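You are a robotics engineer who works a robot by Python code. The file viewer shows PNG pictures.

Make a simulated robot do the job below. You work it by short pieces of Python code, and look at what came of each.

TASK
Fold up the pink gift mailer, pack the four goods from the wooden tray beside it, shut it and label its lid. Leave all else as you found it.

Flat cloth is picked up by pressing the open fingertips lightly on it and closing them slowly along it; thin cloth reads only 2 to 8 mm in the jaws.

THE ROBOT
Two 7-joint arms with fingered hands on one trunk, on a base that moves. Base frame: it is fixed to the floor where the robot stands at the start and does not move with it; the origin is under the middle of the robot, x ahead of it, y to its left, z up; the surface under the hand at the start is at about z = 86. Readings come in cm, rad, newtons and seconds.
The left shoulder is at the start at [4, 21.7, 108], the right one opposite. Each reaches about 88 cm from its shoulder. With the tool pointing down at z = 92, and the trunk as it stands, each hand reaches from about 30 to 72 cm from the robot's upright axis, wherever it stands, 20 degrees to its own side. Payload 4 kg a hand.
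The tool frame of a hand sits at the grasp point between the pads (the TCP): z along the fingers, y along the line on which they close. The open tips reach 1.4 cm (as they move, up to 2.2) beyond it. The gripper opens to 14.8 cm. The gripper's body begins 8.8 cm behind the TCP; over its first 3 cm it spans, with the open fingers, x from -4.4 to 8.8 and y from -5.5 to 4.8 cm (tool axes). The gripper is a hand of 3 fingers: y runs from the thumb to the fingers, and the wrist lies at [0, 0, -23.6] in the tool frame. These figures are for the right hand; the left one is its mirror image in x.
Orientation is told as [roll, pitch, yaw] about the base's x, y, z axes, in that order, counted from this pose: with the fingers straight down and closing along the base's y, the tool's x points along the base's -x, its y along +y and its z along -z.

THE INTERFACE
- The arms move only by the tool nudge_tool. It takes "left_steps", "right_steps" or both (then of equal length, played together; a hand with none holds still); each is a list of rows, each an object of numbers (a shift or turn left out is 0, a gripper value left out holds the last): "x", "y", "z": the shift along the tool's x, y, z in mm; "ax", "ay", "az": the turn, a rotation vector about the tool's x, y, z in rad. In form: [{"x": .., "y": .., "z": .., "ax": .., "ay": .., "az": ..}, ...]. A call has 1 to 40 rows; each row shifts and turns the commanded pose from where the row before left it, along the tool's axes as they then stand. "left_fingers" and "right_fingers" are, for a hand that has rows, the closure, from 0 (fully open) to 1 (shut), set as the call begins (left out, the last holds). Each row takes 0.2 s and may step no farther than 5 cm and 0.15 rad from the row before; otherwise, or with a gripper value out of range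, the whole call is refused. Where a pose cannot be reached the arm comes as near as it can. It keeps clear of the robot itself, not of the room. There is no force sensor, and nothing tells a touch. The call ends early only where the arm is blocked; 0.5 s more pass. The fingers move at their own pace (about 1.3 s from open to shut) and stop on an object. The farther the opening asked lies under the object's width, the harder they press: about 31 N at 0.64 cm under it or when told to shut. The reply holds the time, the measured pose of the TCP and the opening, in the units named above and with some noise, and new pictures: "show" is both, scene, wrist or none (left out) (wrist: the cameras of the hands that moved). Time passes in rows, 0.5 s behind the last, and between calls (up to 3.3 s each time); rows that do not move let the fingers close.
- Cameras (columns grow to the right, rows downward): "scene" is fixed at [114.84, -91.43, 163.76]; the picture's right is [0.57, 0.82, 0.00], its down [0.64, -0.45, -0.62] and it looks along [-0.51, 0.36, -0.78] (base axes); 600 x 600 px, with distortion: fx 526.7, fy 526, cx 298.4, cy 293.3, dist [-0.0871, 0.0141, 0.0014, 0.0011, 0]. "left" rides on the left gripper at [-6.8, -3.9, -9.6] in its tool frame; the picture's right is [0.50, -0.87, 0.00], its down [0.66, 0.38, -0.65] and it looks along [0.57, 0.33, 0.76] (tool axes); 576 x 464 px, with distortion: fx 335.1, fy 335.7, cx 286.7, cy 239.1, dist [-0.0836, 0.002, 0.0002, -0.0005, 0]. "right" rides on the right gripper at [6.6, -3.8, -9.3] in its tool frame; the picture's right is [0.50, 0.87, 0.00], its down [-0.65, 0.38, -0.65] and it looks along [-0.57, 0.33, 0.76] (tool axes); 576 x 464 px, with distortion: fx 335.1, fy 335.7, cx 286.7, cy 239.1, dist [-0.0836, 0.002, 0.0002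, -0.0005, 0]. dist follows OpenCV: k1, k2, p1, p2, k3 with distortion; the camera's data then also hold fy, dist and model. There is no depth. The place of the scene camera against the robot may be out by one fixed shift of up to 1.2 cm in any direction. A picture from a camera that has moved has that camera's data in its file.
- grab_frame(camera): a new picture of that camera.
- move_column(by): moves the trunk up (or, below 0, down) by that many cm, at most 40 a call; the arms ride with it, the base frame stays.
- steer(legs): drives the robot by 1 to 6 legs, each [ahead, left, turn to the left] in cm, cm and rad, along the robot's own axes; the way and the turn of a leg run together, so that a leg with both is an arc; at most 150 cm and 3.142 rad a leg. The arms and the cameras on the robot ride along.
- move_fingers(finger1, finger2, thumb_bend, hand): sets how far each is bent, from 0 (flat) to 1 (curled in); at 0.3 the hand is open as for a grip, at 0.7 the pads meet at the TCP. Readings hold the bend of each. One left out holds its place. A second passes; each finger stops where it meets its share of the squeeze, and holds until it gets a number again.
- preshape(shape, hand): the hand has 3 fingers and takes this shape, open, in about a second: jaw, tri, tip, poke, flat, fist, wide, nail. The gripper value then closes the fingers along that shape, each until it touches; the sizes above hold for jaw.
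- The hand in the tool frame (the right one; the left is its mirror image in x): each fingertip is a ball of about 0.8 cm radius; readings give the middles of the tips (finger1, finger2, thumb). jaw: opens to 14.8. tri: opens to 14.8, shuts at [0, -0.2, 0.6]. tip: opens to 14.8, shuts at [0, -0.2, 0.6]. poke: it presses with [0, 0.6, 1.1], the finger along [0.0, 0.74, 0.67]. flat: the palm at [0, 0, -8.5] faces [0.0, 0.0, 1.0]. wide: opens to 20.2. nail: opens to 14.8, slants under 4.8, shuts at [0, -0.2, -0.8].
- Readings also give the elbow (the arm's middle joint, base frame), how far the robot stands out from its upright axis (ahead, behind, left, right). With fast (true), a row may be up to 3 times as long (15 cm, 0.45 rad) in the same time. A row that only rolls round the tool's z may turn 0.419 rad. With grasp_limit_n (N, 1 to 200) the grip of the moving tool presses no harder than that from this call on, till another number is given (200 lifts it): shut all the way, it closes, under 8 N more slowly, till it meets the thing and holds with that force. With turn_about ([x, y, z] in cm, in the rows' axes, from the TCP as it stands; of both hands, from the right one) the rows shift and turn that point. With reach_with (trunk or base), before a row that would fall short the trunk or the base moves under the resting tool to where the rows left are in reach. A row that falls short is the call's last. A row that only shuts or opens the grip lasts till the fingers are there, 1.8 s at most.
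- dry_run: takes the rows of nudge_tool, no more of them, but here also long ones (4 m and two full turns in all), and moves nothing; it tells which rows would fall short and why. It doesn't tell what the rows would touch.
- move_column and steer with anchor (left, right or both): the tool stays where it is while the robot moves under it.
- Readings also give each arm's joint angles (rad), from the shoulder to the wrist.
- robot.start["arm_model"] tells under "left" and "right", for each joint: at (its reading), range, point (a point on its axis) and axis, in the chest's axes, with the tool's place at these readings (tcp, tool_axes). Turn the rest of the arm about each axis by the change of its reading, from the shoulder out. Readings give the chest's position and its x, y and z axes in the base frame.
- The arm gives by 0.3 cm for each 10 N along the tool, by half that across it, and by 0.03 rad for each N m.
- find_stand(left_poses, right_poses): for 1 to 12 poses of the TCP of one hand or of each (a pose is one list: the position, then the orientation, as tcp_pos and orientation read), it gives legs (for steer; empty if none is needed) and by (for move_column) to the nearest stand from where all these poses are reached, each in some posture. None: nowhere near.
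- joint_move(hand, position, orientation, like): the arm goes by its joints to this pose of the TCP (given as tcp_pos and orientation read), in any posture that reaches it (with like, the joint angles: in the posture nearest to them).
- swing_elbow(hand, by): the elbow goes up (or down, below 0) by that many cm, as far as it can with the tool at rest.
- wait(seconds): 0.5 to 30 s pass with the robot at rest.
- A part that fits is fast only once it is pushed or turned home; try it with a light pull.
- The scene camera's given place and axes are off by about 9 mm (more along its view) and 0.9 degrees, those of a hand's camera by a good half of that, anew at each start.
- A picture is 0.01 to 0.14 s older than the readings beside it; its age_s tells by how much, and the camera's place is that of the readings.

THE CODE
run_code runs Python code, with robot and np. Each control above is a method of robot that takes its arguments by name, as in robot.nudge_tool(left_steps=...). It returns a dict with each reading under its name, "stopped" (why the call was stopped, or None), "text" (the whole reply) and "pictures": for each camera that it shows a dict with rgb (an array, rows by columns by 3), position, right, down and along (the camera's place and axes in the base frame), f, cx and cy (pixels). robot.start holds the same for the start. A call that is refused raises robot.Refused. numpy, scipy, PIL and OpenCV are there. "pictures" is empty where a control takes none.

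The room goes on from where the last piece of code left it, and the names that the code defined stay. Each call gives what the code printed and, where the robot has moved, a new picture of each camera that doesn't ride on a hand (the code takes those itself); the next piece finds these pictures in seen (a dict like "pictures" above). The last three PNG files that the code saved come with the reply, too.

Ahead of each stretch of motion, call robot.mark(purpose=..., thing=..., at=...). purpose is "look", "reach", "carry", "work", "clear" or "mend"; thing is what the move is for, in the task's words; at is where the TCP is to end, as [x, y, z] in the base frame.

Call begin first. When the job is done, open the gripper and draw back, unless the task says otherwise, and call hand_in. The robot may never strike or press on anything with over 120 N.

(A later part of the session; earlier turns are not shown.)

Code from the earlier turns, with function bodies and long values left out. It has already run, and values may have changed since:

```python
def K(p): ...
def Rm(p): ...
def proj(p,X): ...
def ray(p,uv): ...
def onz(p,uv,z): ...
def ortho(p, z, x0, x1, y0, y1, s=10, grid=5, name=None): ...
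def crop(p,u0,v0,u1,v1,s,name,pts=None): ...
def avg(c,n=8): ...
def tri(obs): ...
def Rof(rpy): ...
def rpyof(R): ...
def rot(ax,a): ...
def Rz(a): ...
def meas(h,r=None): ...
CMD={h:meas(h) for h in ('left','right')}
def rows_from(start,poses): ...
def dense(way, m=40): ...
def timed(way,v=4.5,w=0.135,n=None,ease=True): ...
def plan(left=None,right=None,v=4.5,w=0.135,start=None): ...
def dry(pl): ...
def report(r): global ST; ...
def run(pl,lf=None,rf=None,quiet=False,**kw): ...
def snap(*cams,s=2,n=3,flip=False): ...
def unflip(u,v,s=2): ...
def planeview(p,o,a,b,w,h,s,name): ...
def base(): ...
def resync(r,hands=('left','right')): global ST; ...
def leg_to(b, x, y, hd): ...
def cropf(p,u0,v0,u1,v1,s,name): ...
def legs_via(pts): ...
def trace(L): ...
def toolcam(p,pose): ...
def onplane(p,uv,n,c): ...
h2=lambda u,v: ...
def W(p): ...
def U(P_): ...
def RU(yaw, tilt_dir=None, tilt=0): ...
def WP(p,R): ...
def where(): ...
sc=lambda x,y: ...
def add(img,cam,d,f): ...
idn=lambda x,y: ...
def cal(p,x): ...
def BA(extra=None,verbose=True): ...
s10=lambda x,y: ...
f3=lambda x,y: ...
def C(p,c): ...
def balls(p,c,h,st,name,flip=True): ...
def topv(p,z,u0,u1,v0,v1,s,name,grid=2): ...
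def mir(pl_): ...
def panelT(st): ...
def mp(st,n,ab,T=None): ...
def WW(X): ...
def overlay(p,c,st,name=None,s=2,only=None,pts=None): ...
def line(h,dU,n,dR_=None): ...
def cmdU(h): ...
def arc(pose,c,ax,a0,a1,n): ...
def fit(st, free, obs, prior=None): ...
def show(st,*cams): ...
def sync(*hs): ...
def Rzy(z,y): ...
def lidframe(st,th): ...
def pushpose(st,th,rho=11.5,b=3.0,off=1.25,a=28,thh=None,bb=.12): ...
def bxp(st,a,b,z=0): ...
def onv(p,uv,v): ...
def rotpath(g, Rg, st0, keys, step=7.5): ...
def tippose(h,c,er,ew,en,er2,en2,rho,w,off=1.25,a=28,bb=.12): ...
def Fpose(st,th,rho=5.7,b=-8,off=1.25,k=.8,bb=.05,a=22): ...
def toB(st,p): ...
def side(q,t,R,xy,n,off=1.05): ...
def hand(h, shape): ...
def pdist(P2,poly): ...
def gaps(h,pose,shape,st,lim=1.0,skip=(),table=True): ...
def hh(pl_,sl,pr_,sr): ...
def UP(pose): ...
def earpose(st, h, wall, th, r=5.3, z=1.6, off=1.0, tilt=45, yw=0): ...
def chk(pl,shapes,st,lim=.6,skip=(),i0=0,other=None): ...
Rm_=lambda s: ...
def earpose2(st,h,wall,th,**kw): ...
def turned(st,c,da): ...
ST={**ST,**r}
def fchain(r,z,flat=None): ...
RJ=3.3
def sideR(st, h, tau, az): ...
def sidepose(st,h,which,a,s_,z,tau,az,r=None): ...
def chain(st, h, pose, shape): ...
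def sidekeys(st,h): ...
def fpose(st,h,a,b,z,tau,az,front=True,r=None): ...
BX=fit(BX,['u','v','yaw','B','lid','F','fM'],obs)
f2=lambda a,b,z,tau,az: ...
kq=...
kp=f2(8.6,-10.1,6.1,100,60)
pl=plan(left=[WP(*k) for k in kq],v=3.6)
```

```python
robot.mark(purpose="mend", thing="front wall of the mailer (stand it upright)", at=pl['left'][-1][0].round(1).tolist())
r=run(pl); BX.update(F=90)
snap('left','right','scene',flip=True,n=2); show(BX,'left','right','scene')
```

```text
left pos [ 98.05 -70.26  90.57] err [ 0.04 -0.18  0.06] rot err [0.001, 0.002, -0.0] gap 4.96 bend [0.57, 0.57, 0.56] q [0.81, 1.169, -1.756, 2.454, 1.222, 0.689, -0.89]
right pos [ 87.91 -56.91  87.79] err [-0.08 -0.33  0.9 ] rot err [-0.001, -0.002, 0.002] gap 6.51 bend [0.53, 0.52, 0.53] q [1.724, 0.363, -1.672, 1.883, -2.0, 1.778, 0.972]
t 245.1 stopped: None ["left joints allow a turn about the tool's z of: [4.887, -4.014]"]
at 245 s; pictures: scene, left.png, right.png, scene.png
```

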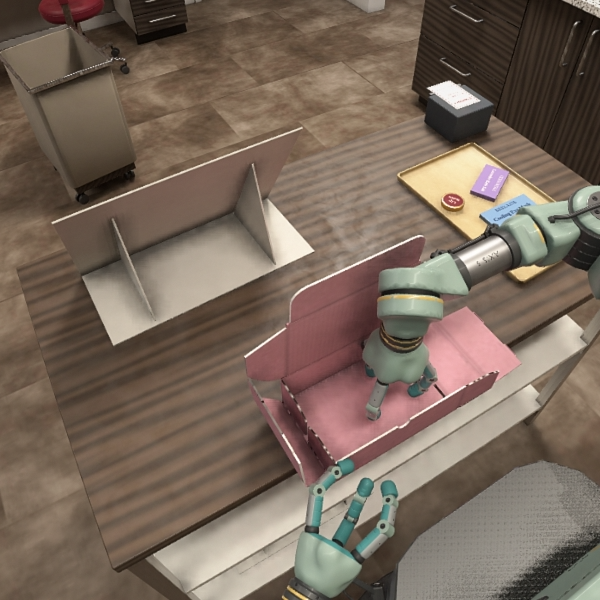

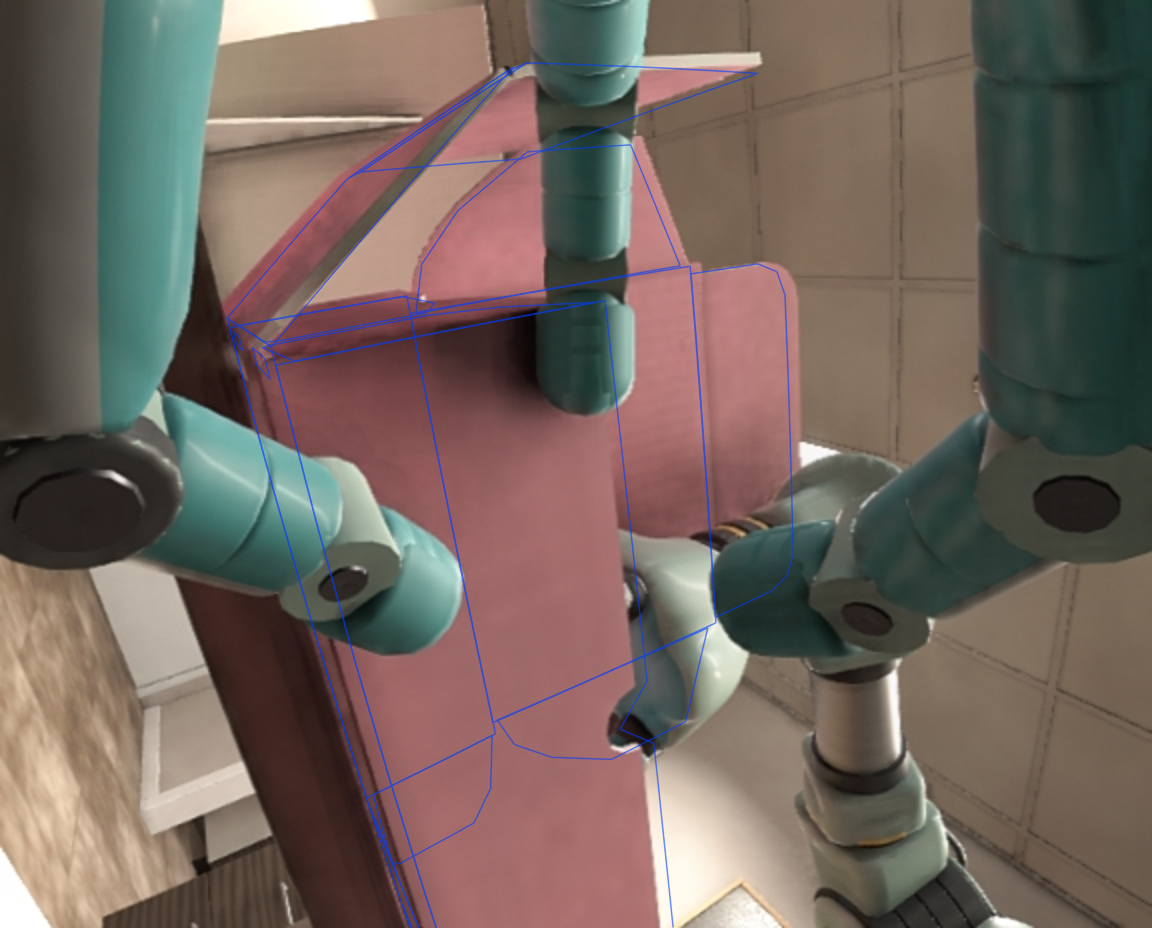

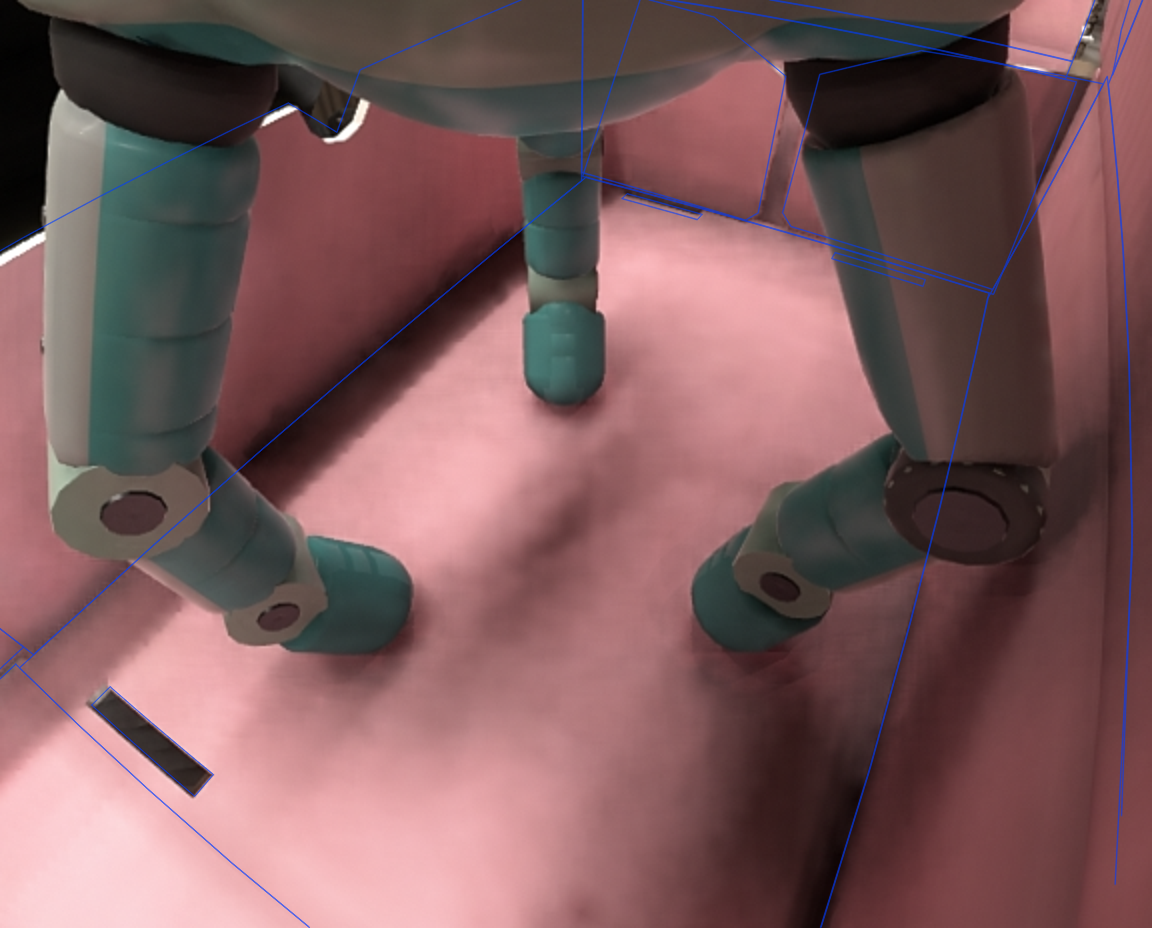

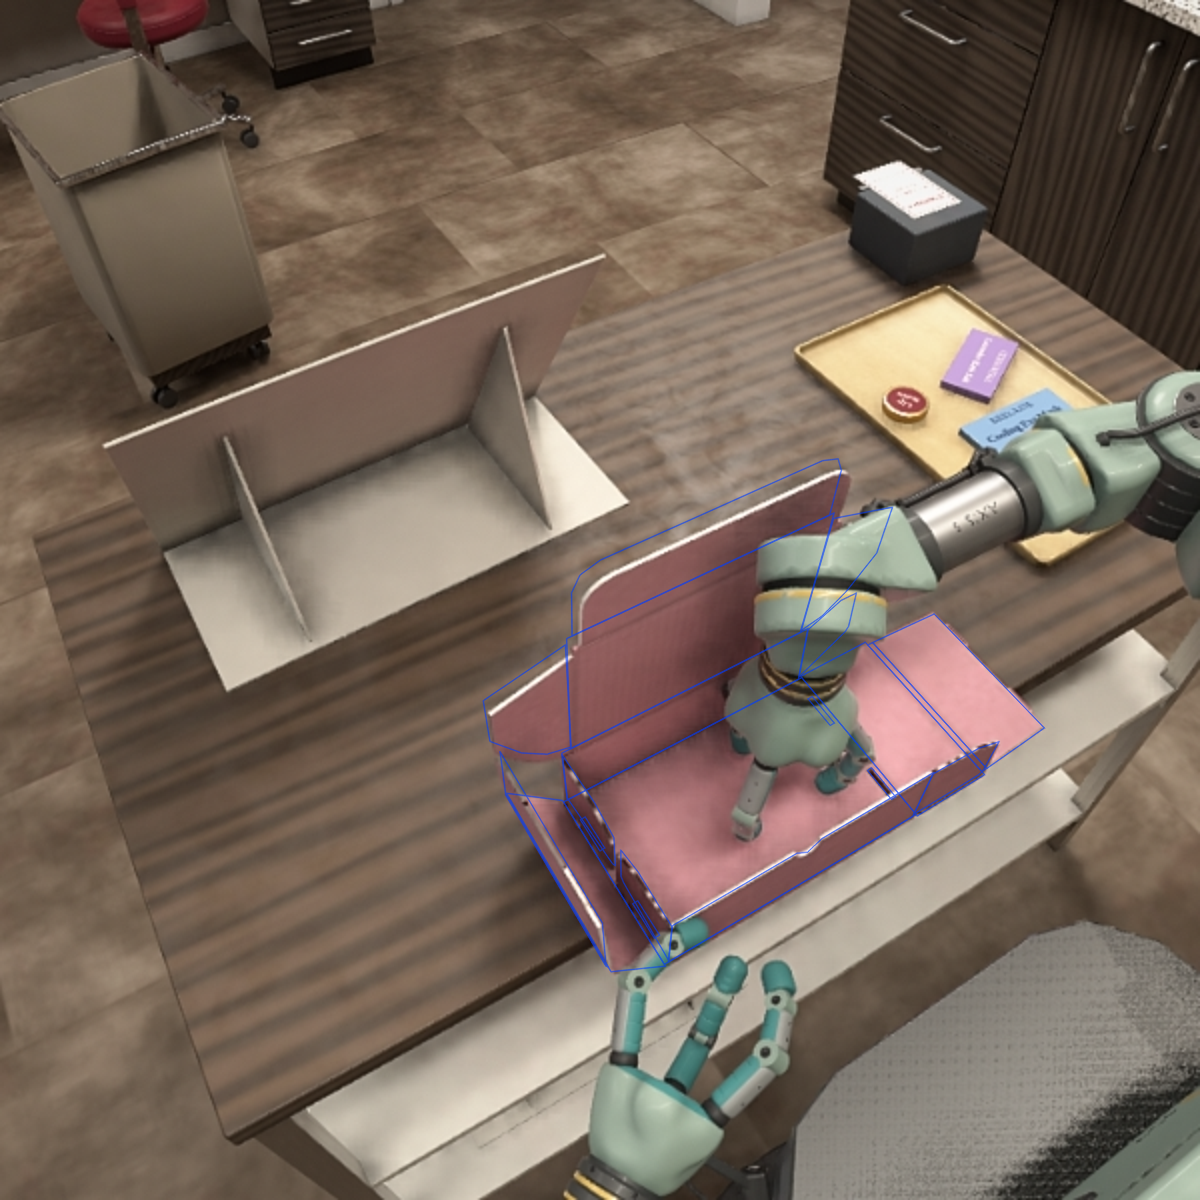

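```python
obs=[('scene','iP',(-7.08,26.53),(933,613)),('scene','iP',(7.08,26.53),(1044,728)),
('right','base',(5.6,11.2),(98,697)),('right','base',(2.5,11.2),(202,785)),('right','base',(2.5,-11.2),(700,211)),('right','F',(13.8,0),(338,139)),('right','B',(-14.8,-11.5),(1093,78)),
('scene','lid',(-29.75,-10.75),(575,650)),('scene','B',(-14.8,-11.5),(565,758)),('scene','oM',(7.8,-19.05),(610,971)),('scene','F',(14.85,-11.5),(671,924)),('scene','fM',(-26.9,-16.9),(489,713)),
('left','fM',(-26.9,-16.9),(641,137)),('left','lid',(-29.75,-10.75),(699,264)),('left','iM',(7.08,-26.53),(761,62)),('left','oM',(7.8,-19.05),(509,72))]
BX=fit(BX,['u','v','yaw','B','lid','F','fM','oM','iM'],obs)
r=robot.wait(seconds=10); ST={**ST,**r}
snap('left','right','scene',flip=True,n=2); show(BX,'left','right','scene')
```

```text
{'u': (-15.72, 0.06), 'v': (-1.69, 0.05), 'yaw': (179.78, 0.2), 'B': (90.69, 0.99), 'lid': (4.2, 1.43), 'F': (91.09, 1.19), 'fM': (0.22, 1.95), 'oM': (51.08, 0.94), 'iM': (17.1, 1.91)}
res [0.3 0.4 0.6 0.4 1.7 1.2 1.6 0.6 0.9 0.6 0.1 0.5 1.3 1.1 0.7 1. ]
at 255 s; pictures: scene, left.png, right.png, scene.png
```

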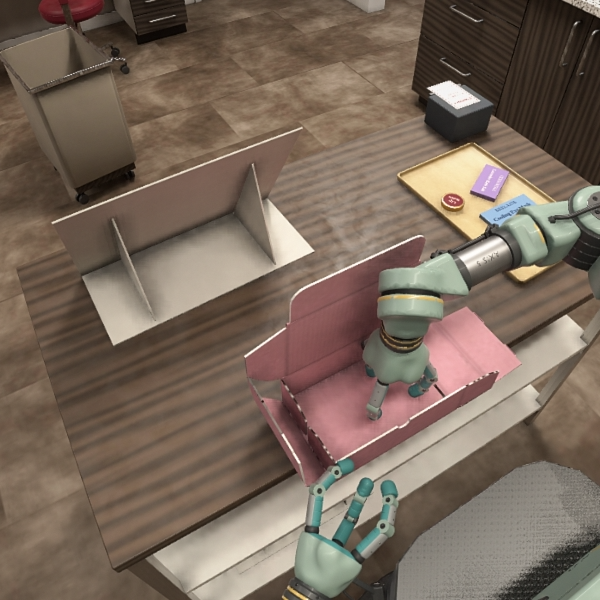

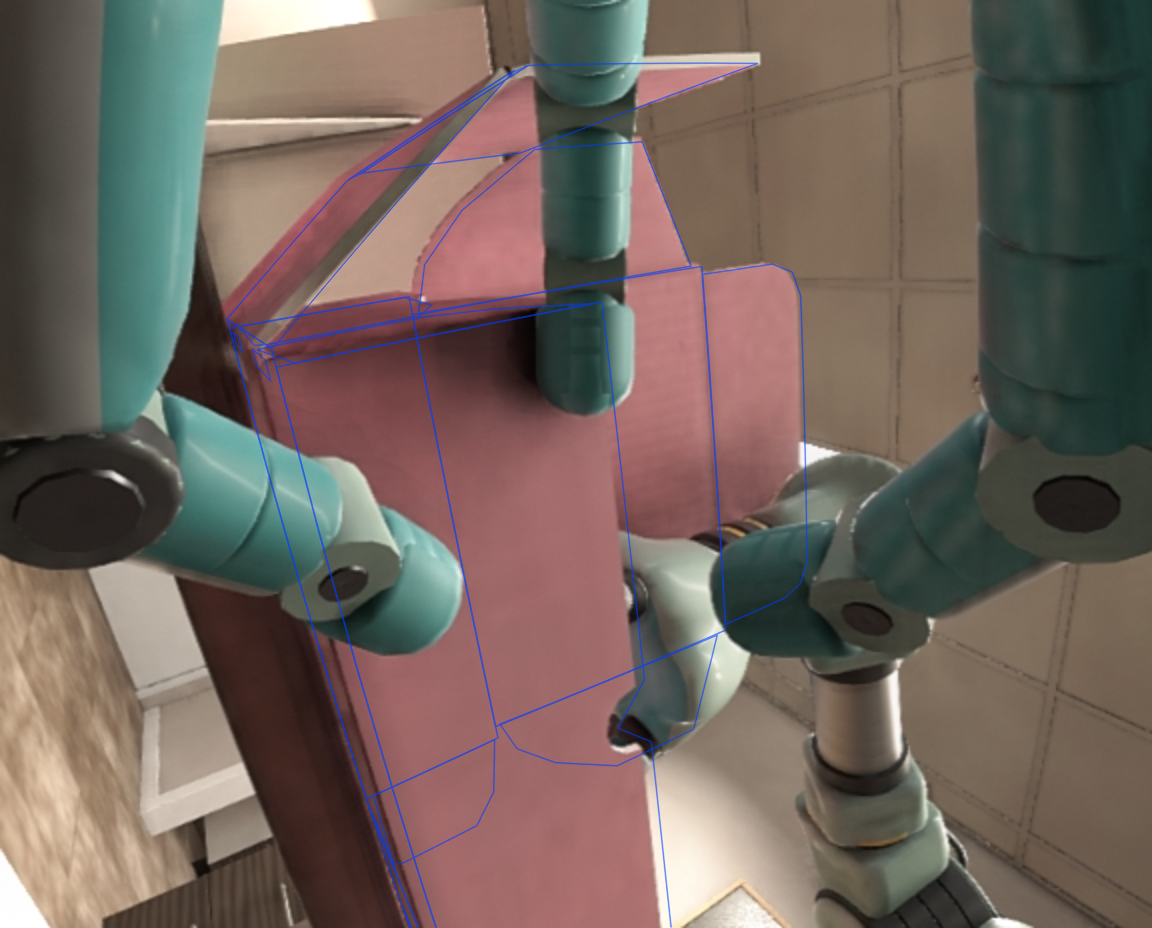

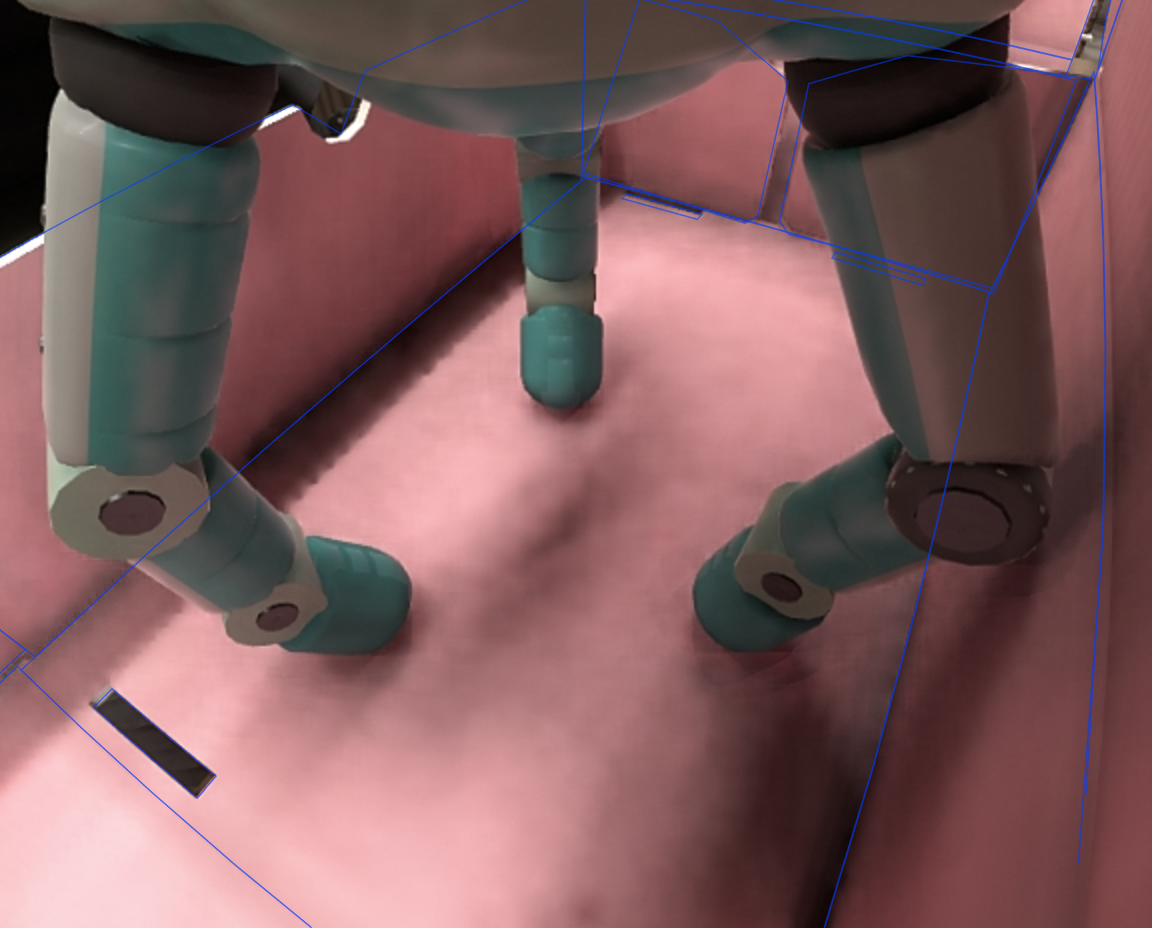

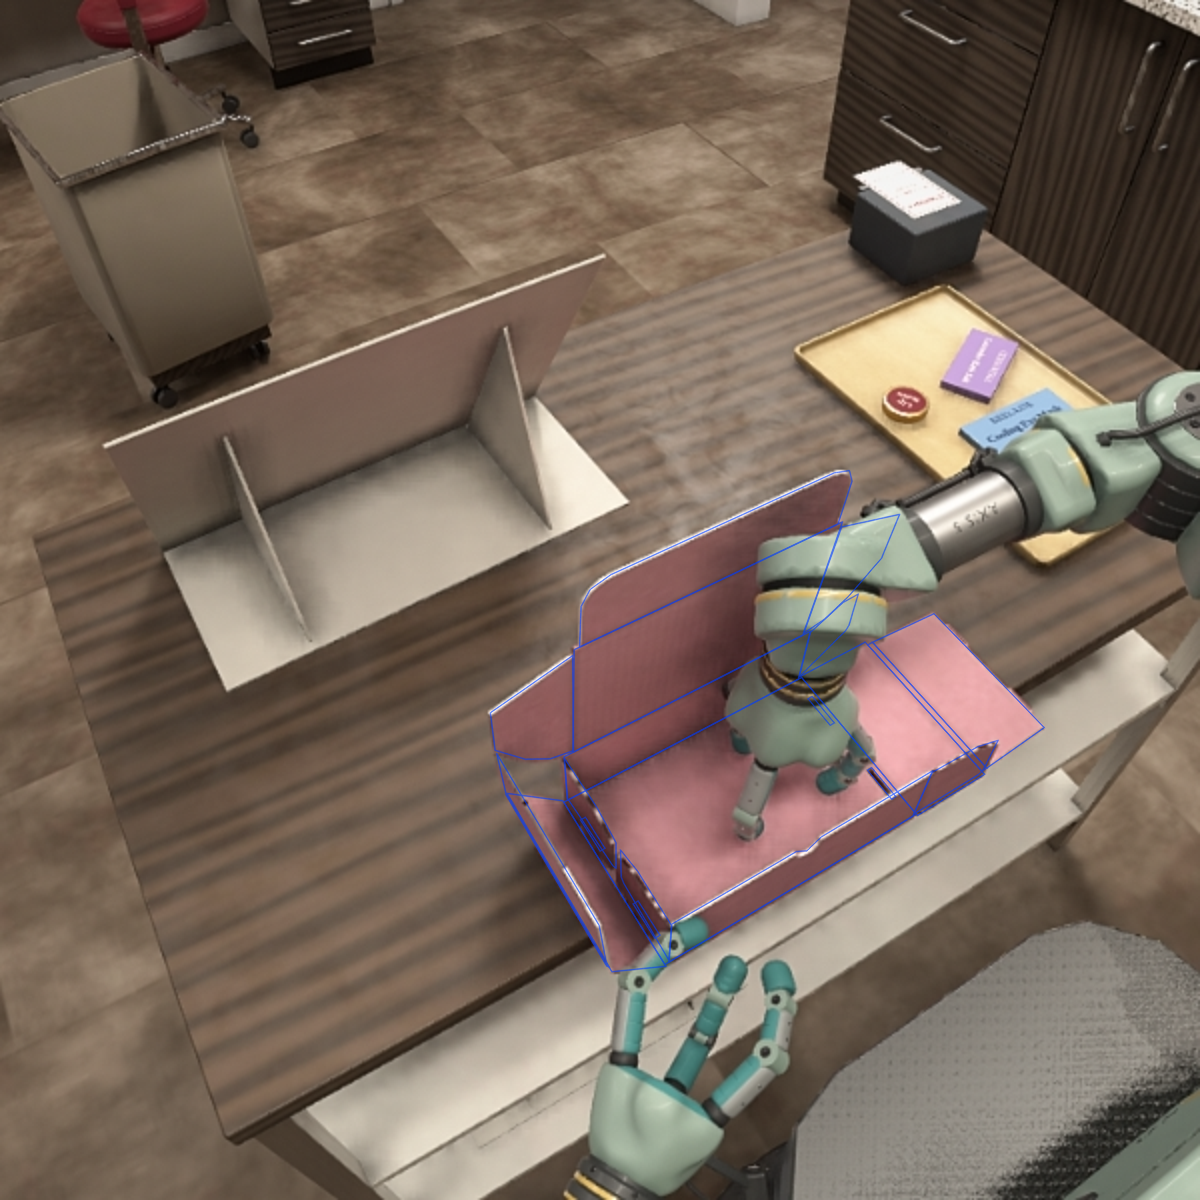

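```python
S2={**BX,'F':86}
kn=f2(-6.2,-15.9,18.5,52,78)
for Bv in (90.7,88,87,86): print(Bv,gaps('left',kn,(RJ,)*3,{**BX,'B':Bv},1))
kq=[f2(10.2,-10.4,6.1,100,61),f2(11.5,-15,7.5,95,66),f2(8,-19.8,12.5,78,74),f2(0,-18.6,17.6,58,78),f2(-4.3,-16.0,18.5,52,78)]
pl=plan(left=[WP(*k) for k in kq],v=3.6); chk(pl,{'left':(RJ,)*3},S2,.6)
pl['left']+=plan(left=[WP(*kn)],start={'left':pl['left'][-1]},v=.8)['left']; n1=len(pl['left'])
pl['left']+=plan(left=[WP(*f2(-4.6,-17,18.2,53,80)),WP(*f2(-3.4,-19.2,15,62,86)),WP(*sidepose(BX,'left','th',.6,-7.4,6.1,72,90))],start={'left':pl['left'][-1]},v=3)['left']
chk(pl,{'left':(RJ,)*3},{**S2,'B':87},.6,i0=n1); print(len(pl['left'])); _=dry(pl)
```

```text
90.7 {('iM', 'thtip'): 0.97, ('fM', 'f2mid'): 0.74, ('fM', 'f2dist'): -0.98, ('fM', 'f2tip'): -0.73}
88 {('iM', 'thtip'): 0.97, ('fM', 'f2mid'): 0.66, ('fM', 'f2dist'): -0.18, ('fM', 'f2tip'): 0.14}
87 {('iM', 'thtip'): 0.97, ('fM', 'f2mid'): 0.76, ('fM', 'f2dist'): 0.15, ('fM', 'f2tip'): 0.46}
86 {('iM', 'thtip'): 0.97, ('fM', 'f2mid'): 0.92, ('fM', 'f2dist'): 0.48, ('fM', 'f2tip'): 0.78}
left 17 [  0.3 -19.5  10.6] {('iM', 'f1tip'): 0.46, ('iM', 'f2tip'): 0.56} 
left 18 [  0.6 -18.8   9.4] {('iM', 'f1dist'): 0.36, ('iM', 'f1tip'): -0.1, ('iM', 'f2dist'): 0.36, ('iM', 'f2tip'): -0.1} 
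19
every row is in reach
left fingertips at the last pose, as now bent (base frame): [[89.4, -78.1, 97.0], [83.8, -77.6, 97.0], [86.5, -79.4, 92.3]]
at 255 s; pictures: scene
```

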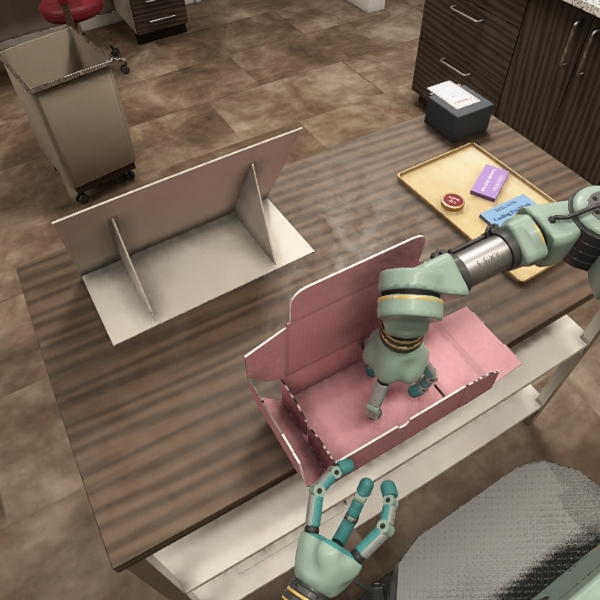

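```python
kn=f2(-6.45,-15.9,18.5,52,78)
pl=plan(left=[WP(*k) for k in kq],v=3.6)
pl['left']+=plan(left=[WP(*kn)],start={'left':pl['left'][-1]},v=.8)['left']; pl['left']+=[pl['left'][-1]]
pl['left']+=plan(left=[WP(*f2(-4.6,-17,18.2,53,80)),WP(*f2(-3.4,-19.4,15,62,86)),WP(*sidepose(BX,'left','th',.6,-7.9,6.1,72,90))],start={'left':pl['left'][-1]},v=3)['left']
robot.mark(purpose="mend", thing="lid flap of the mailer (nudge it out of the side wall's way)", at=pl['left'][-1][0].round(1).tolist())
r=run(pl); BX.update(F=88,B=87)
snap('left','right','scene',flip=True,n=2); show(BX,'left','right','scene')
```

```text
left pos [ 86.64 -79.44  95.63] err [ 0.17 -0.09  0.07] rot err [0.0, 0.001, 0.001] gap 5.0 bend [0.57, 0.57, 0.56] q [1.161, 1.206, -1.216, 1.857, -0.848, 1.164, 1.477]
right pos [ 88.07 -56.64  87.76] err [ 0.08 -0.06  0.87] rot err [0.006, -0.003, -0.001] gap 6.31 bend [0.53, 0.54, 0.53] q [1.726, 0.363, -1.676, 1.887, -2.0, 1.784, 0.974]
t 260.1 stopped: None ["left joints allow a turn about the tool's z of: [4.712, -1.571]"]
at 260 s; pictures: scene, left.png, right.png, scene.png
```

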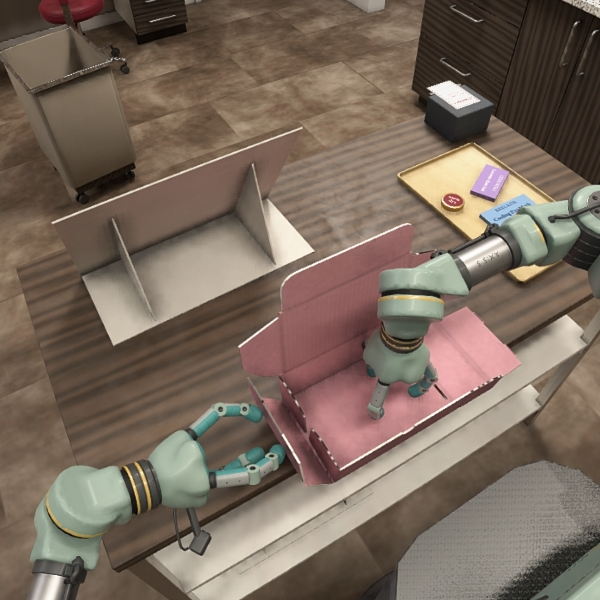

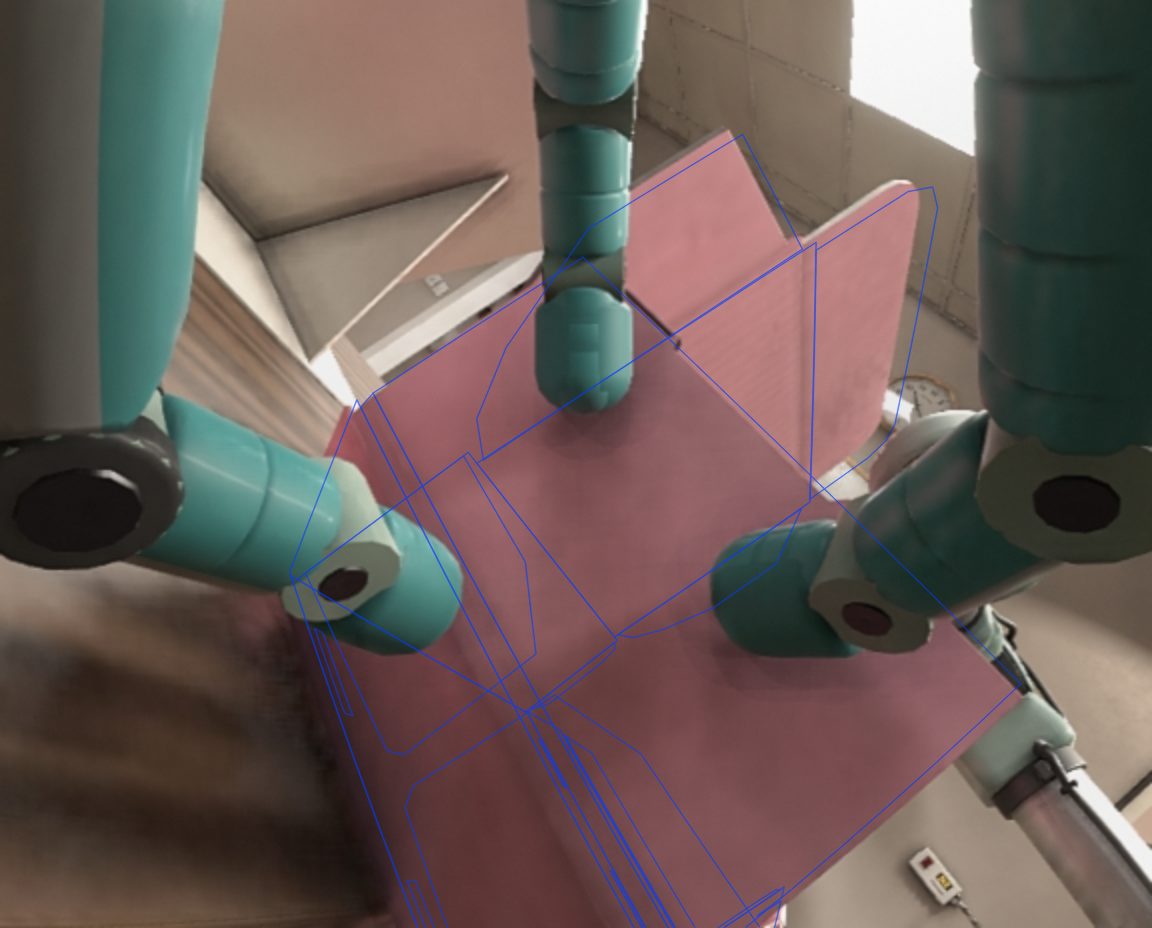

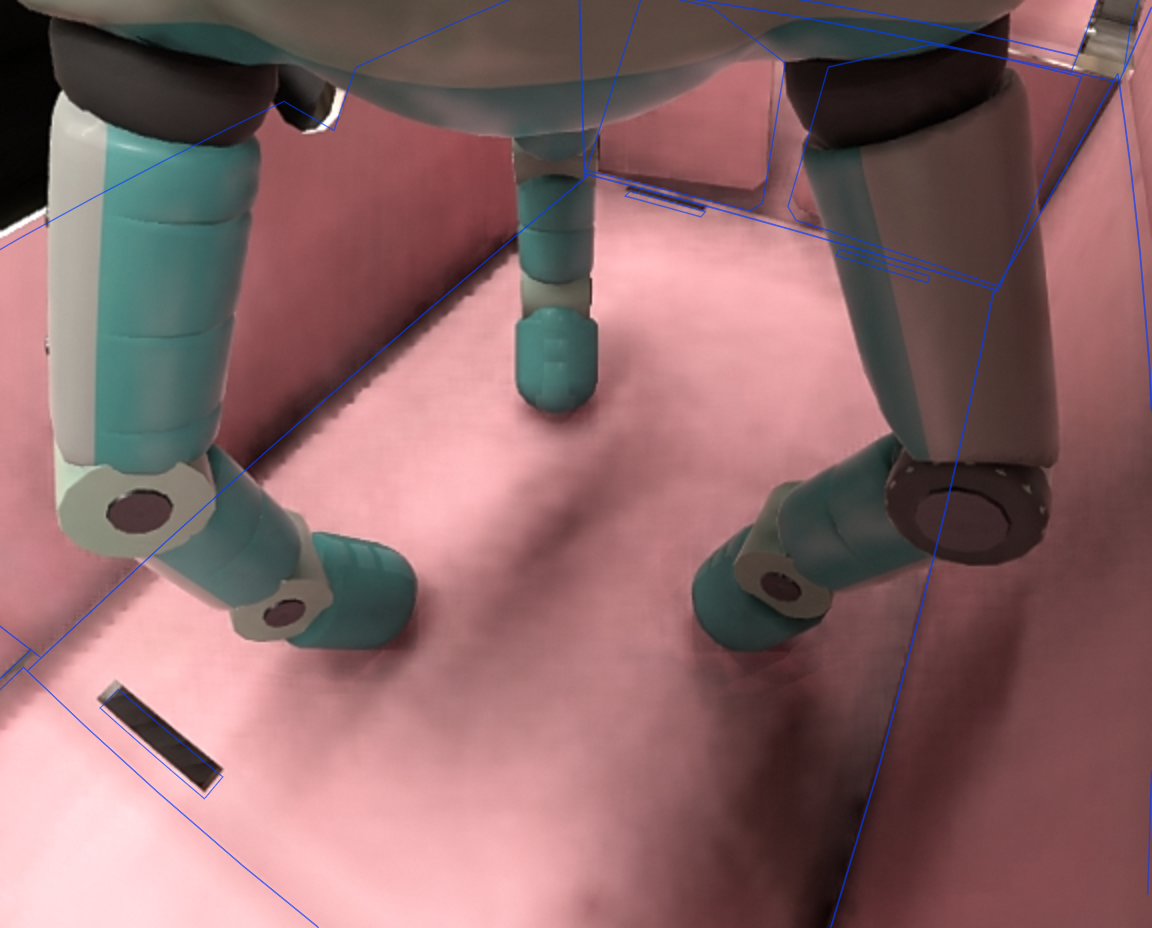

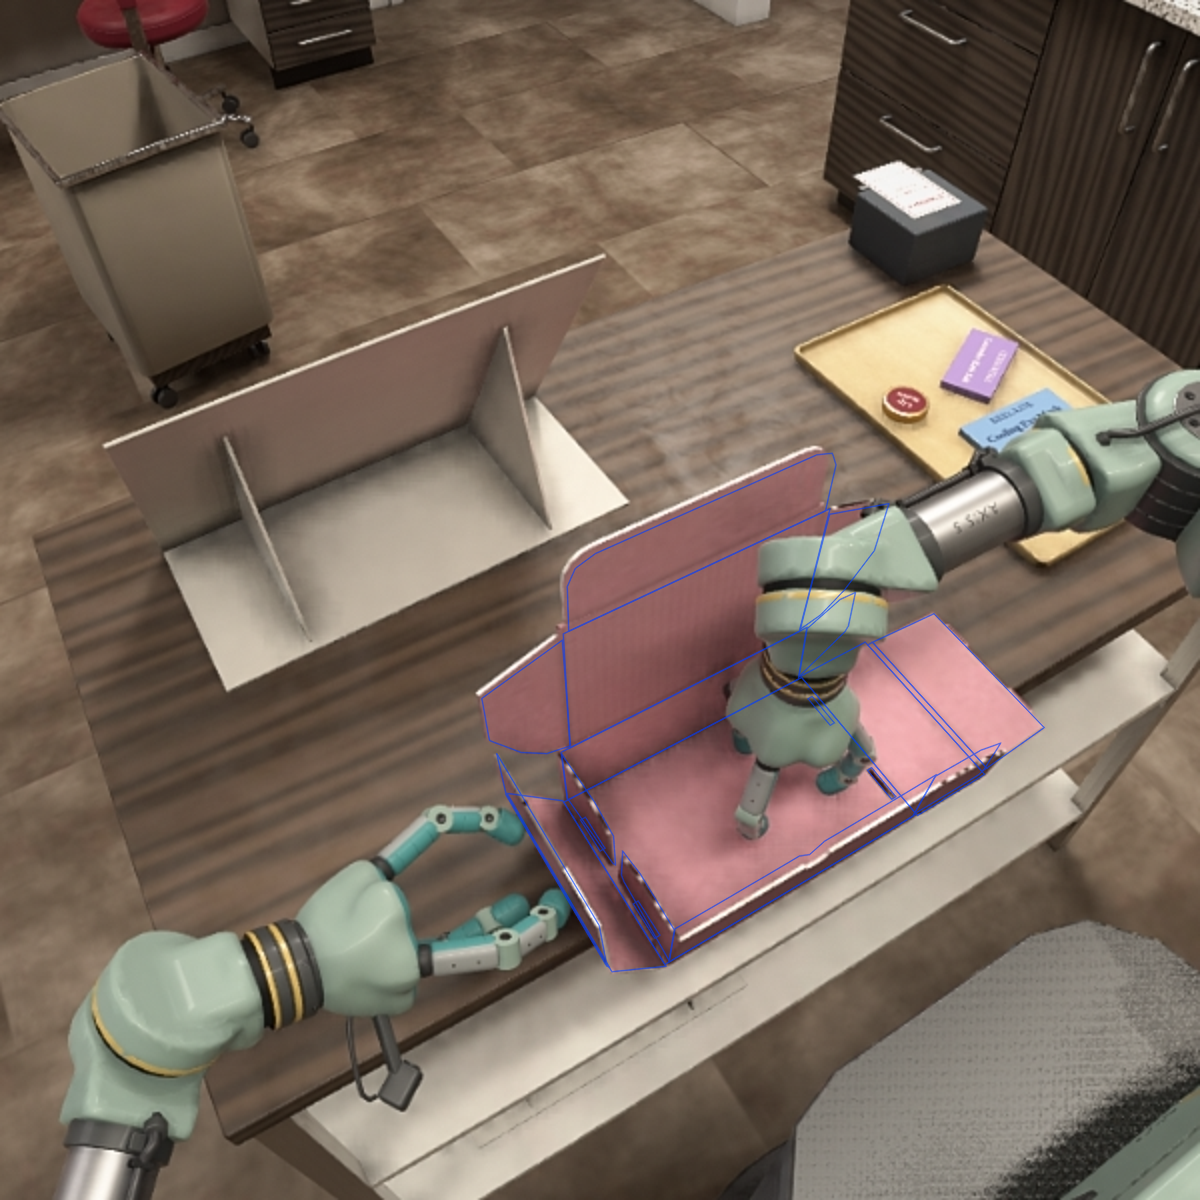

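```python
BX.update(F=82.5,B=85.5,eFM=91)
ks2=[sidepose(BX,'left','th',.6,s_,z,t,90) for s_,z,t in ((-4.5,6.3,76),(-2.2,6.7,76),(-1.15,6.7,68),(-1.1,6.5,50),(-1.1,6.25,33))]
pl=plan(left=[WP(*k) for k in ks2],v=1.3,w=.11); print(len(pl['left'])); _=dry(pl)
if 'every row' in _['text']:
    robot.mark(purpose="work", thing="left side wall of the mailer", at=pl['left'][-1][0].round(1).tolist())
    r=run(pl); print(ST['left_fingertips']); BX.update(oM=90,sM=41,iM=41)
    snap('left','right','scene',flip=True,n=2); show(BX,'left','right','scene')
```

```text
13
every row is in reach
left fingertips at the last pose, as now bent (base frame): [[90.3, -69.2, 95.1], [84.6, -68.7, 95.1], [87.1, -73.1, 92.5]]
left pos [ 87.27 -70.66  94.91] err [-0.04 -0.06  0.22] rot err [-0.001, 0.001, 0.002] gap 4.93 bend [0.57, 0.57, 0.56] q [1.737, 0.852, -1.574, 2.04, -1.553, 1.297, 2.344]
right pos [ 88.05 -56.66  87.76] err [ 0.06 -0.08  0.87] rot err [-0.001, -0.005, -0.002] gap 6.44 bend [0.53, 0.53, 0.52] q [1.724, 0.363, -1.674, 1.885, -1.998, 1.78, 0.974]
t 263.3 stopped: None ["left joints allow a turn about the tool's z of: [5.236, -0.524]"]
[[-2.72, 1.66, 0.62], [2.8, 1.64, 0.65], [-0.04, -3.27, 0.71]]
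at 263 s; pictures: scene, left.png, right.png, scene.png
```

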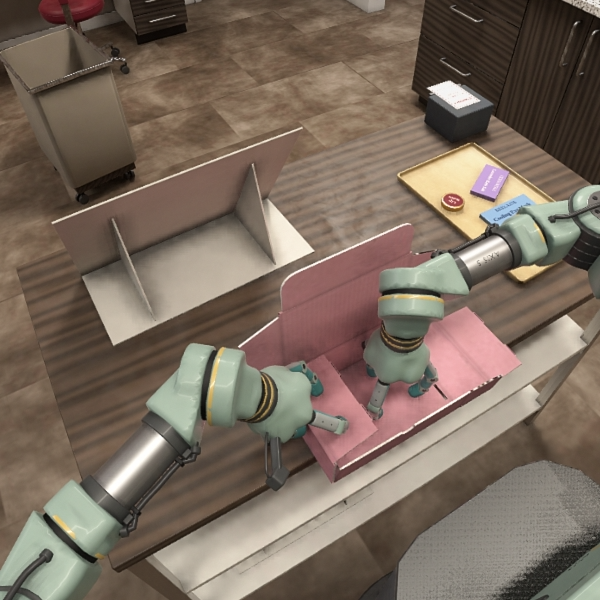

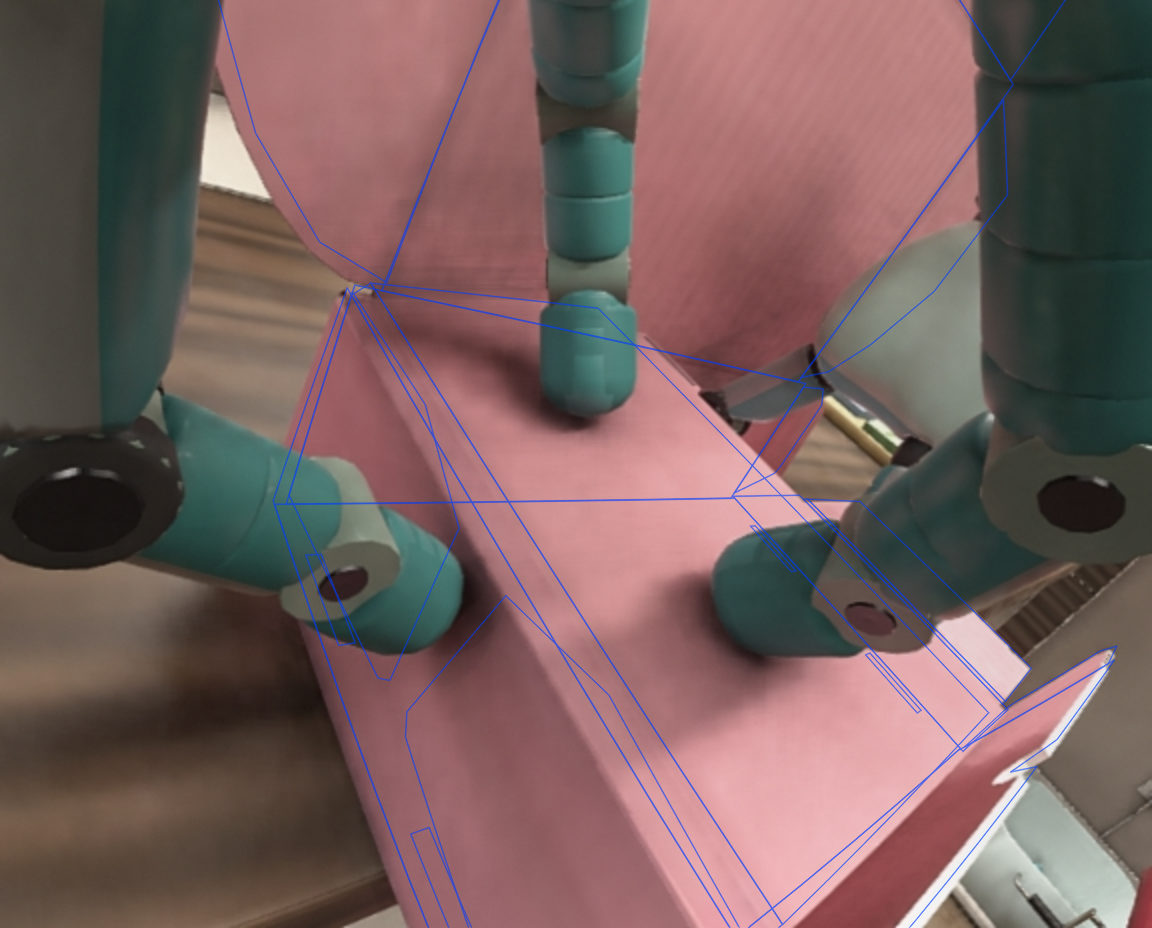

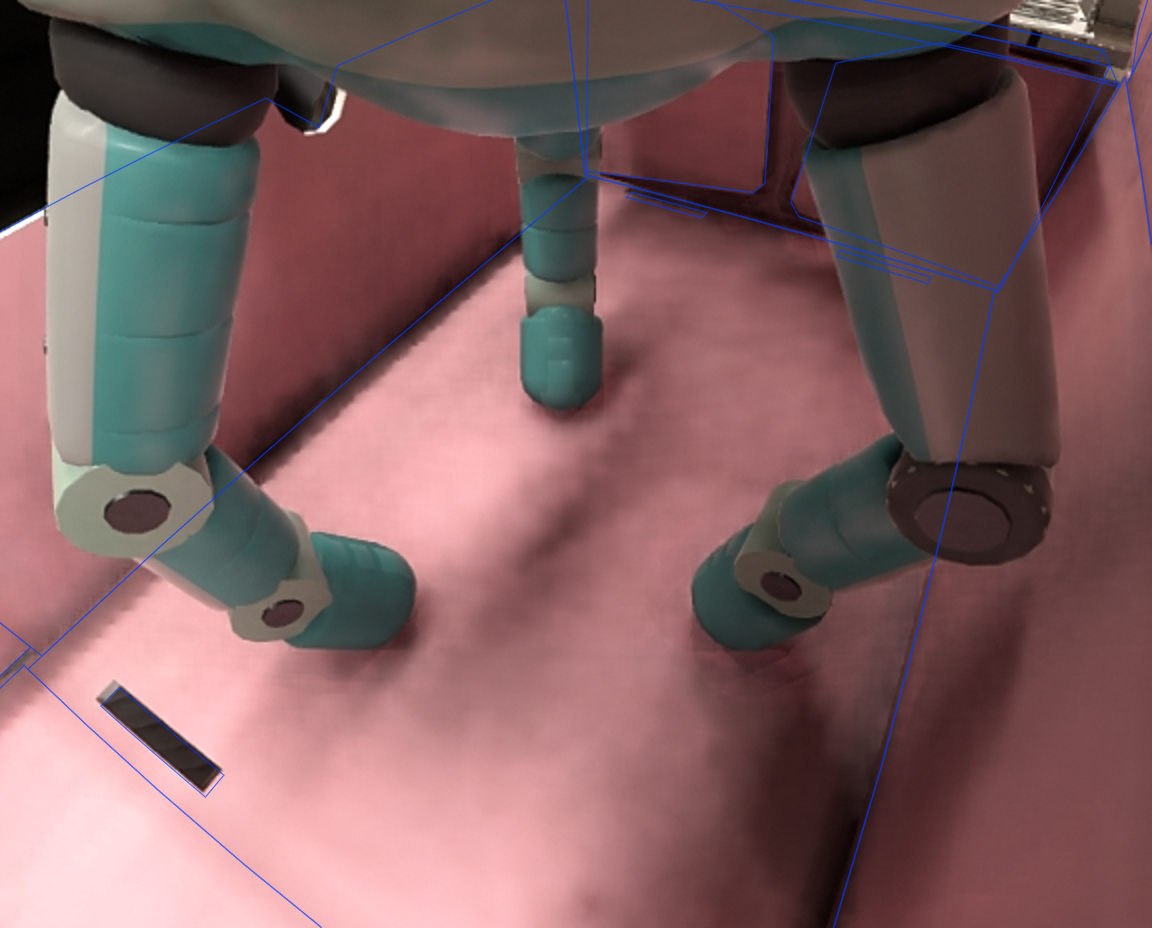

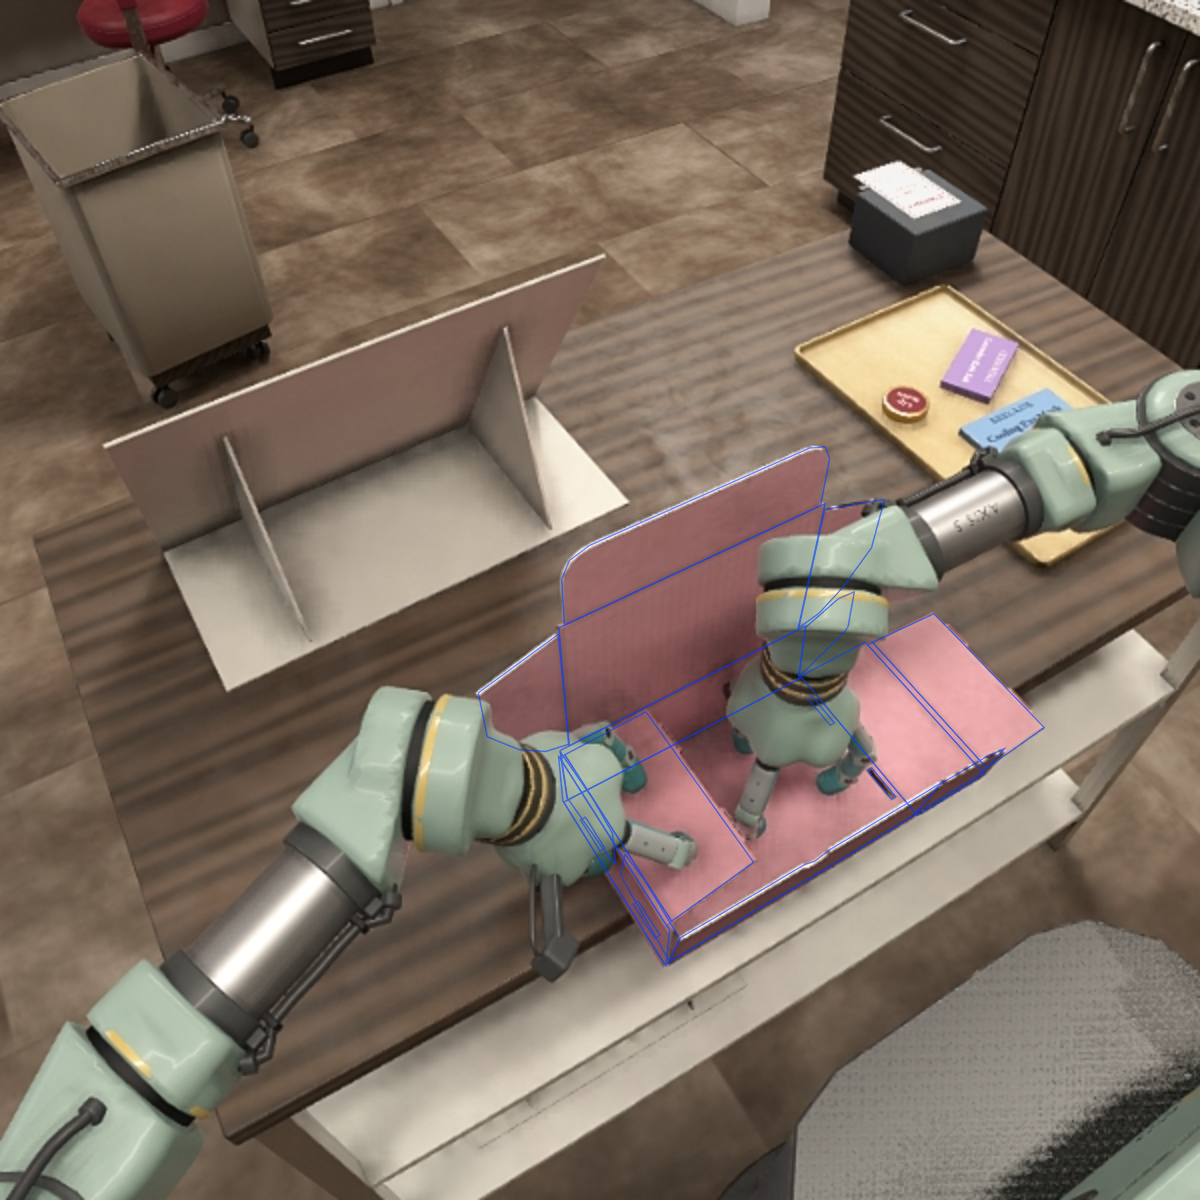

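```python
pl=plan(left=[WP(*sidepose(BX,'left','th',.6,-1.1,6.15,17,90))],v=1.0,w=.09); _=dry(pl)
robot.mark(purpose="work", thing="left inner wall of the mailer", at=W(sidepose(BX,'left','th',.6,-1.1,3.2,0,90)[0]).round(1).tolist())
r=run(pl); e=meas('left')[0]-CMD['left'][0]; print(ST['left_fingertips']); BX.update(sM=54,iM=54)
if e[2]<.55 and not r['stopped']:
    pl=plan(left=[WP(*sidepose(BX,'left','th',.6,-1.1,5.9,2,90))],v=1.0,w=.09); _=dry(pl)
    r=run(pl); print(ST['left_fingertips']); BX.update(sM=65,iM=65)
snap('left','right','scene',flip=True,n=2); show(BX,'left','right','scene')
```

```text
every row is in reach
left fingertips at the last pose, as now bent (base frame): [[90.3, -68.7, 93.8], [84.8, -68.0, 93.8], [87.1, -73.1, 92.4]]
left pos [ 87.33 -70.15  94.1 ] err [-0.03 -0.09  0.27] rot err [-0.003, 0.004, 0.003] gap 5.03 bend [0.57, 0.56, 0.56] q [1.868, 0.675, -1.689, 2.016, -1.691, 1.485, 2.443]
right pos [ 88.1  -56.77  87.81] err [ 0.11 -0.19  0.92] rot err [0.002, -0.007, -0.001] gap 6.36 bend [0.53, 0.52, 0.53] q [1.728, 0.36, -1.674, 1.883, -1.998, 1.784, 0.976]
t 264.9 stopped: None ["left joints allow a turn about the tool's z of: [5.411, -0.524]"]
[[-2.75, 1.47, 0.61], [2.91, 1.57, 0.57], [-0.04, -3.27, 0.71]]
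every row is in reach
left fingertips at the last pose, as now bent (base frame): [[90.3, -68.6, 92.3], [84.7, -67.9, 92.3], [87.1, -73.1, 92.1]]
left pos [ 87.36 -69.8   92.93] err [-0.03 -0.04  0.18] rot err [-0.0, 0.006, 0.009] gap 4.97 bend [0.56, 0.57, 0.56] q [1.955, 0.492, -1.801, 1.965, -1.772, 1.642, 2.485]
right pos [ 88.08 -56.8   87.79] err [ 0.09 -0.22  0.9 ] rot err [-0.002, -0.003, -0.002] gap 6.45 bend [0.53, 0.52, 0.53] q [1.724, 0.361, -1.672, 1.887, -2.0, 1.78, 0.977]
t 266.4 stopped: None ["left joints allow a turn about the tool's z of: [5.411, -0.524]"]
[[-2.92, 1.7, 0.61], [2.72, 1.68, 0.51], [-0.04, -3.27, 0.71]]
at 266 s; pictures: scene, left.png, right.png, scene.png
```

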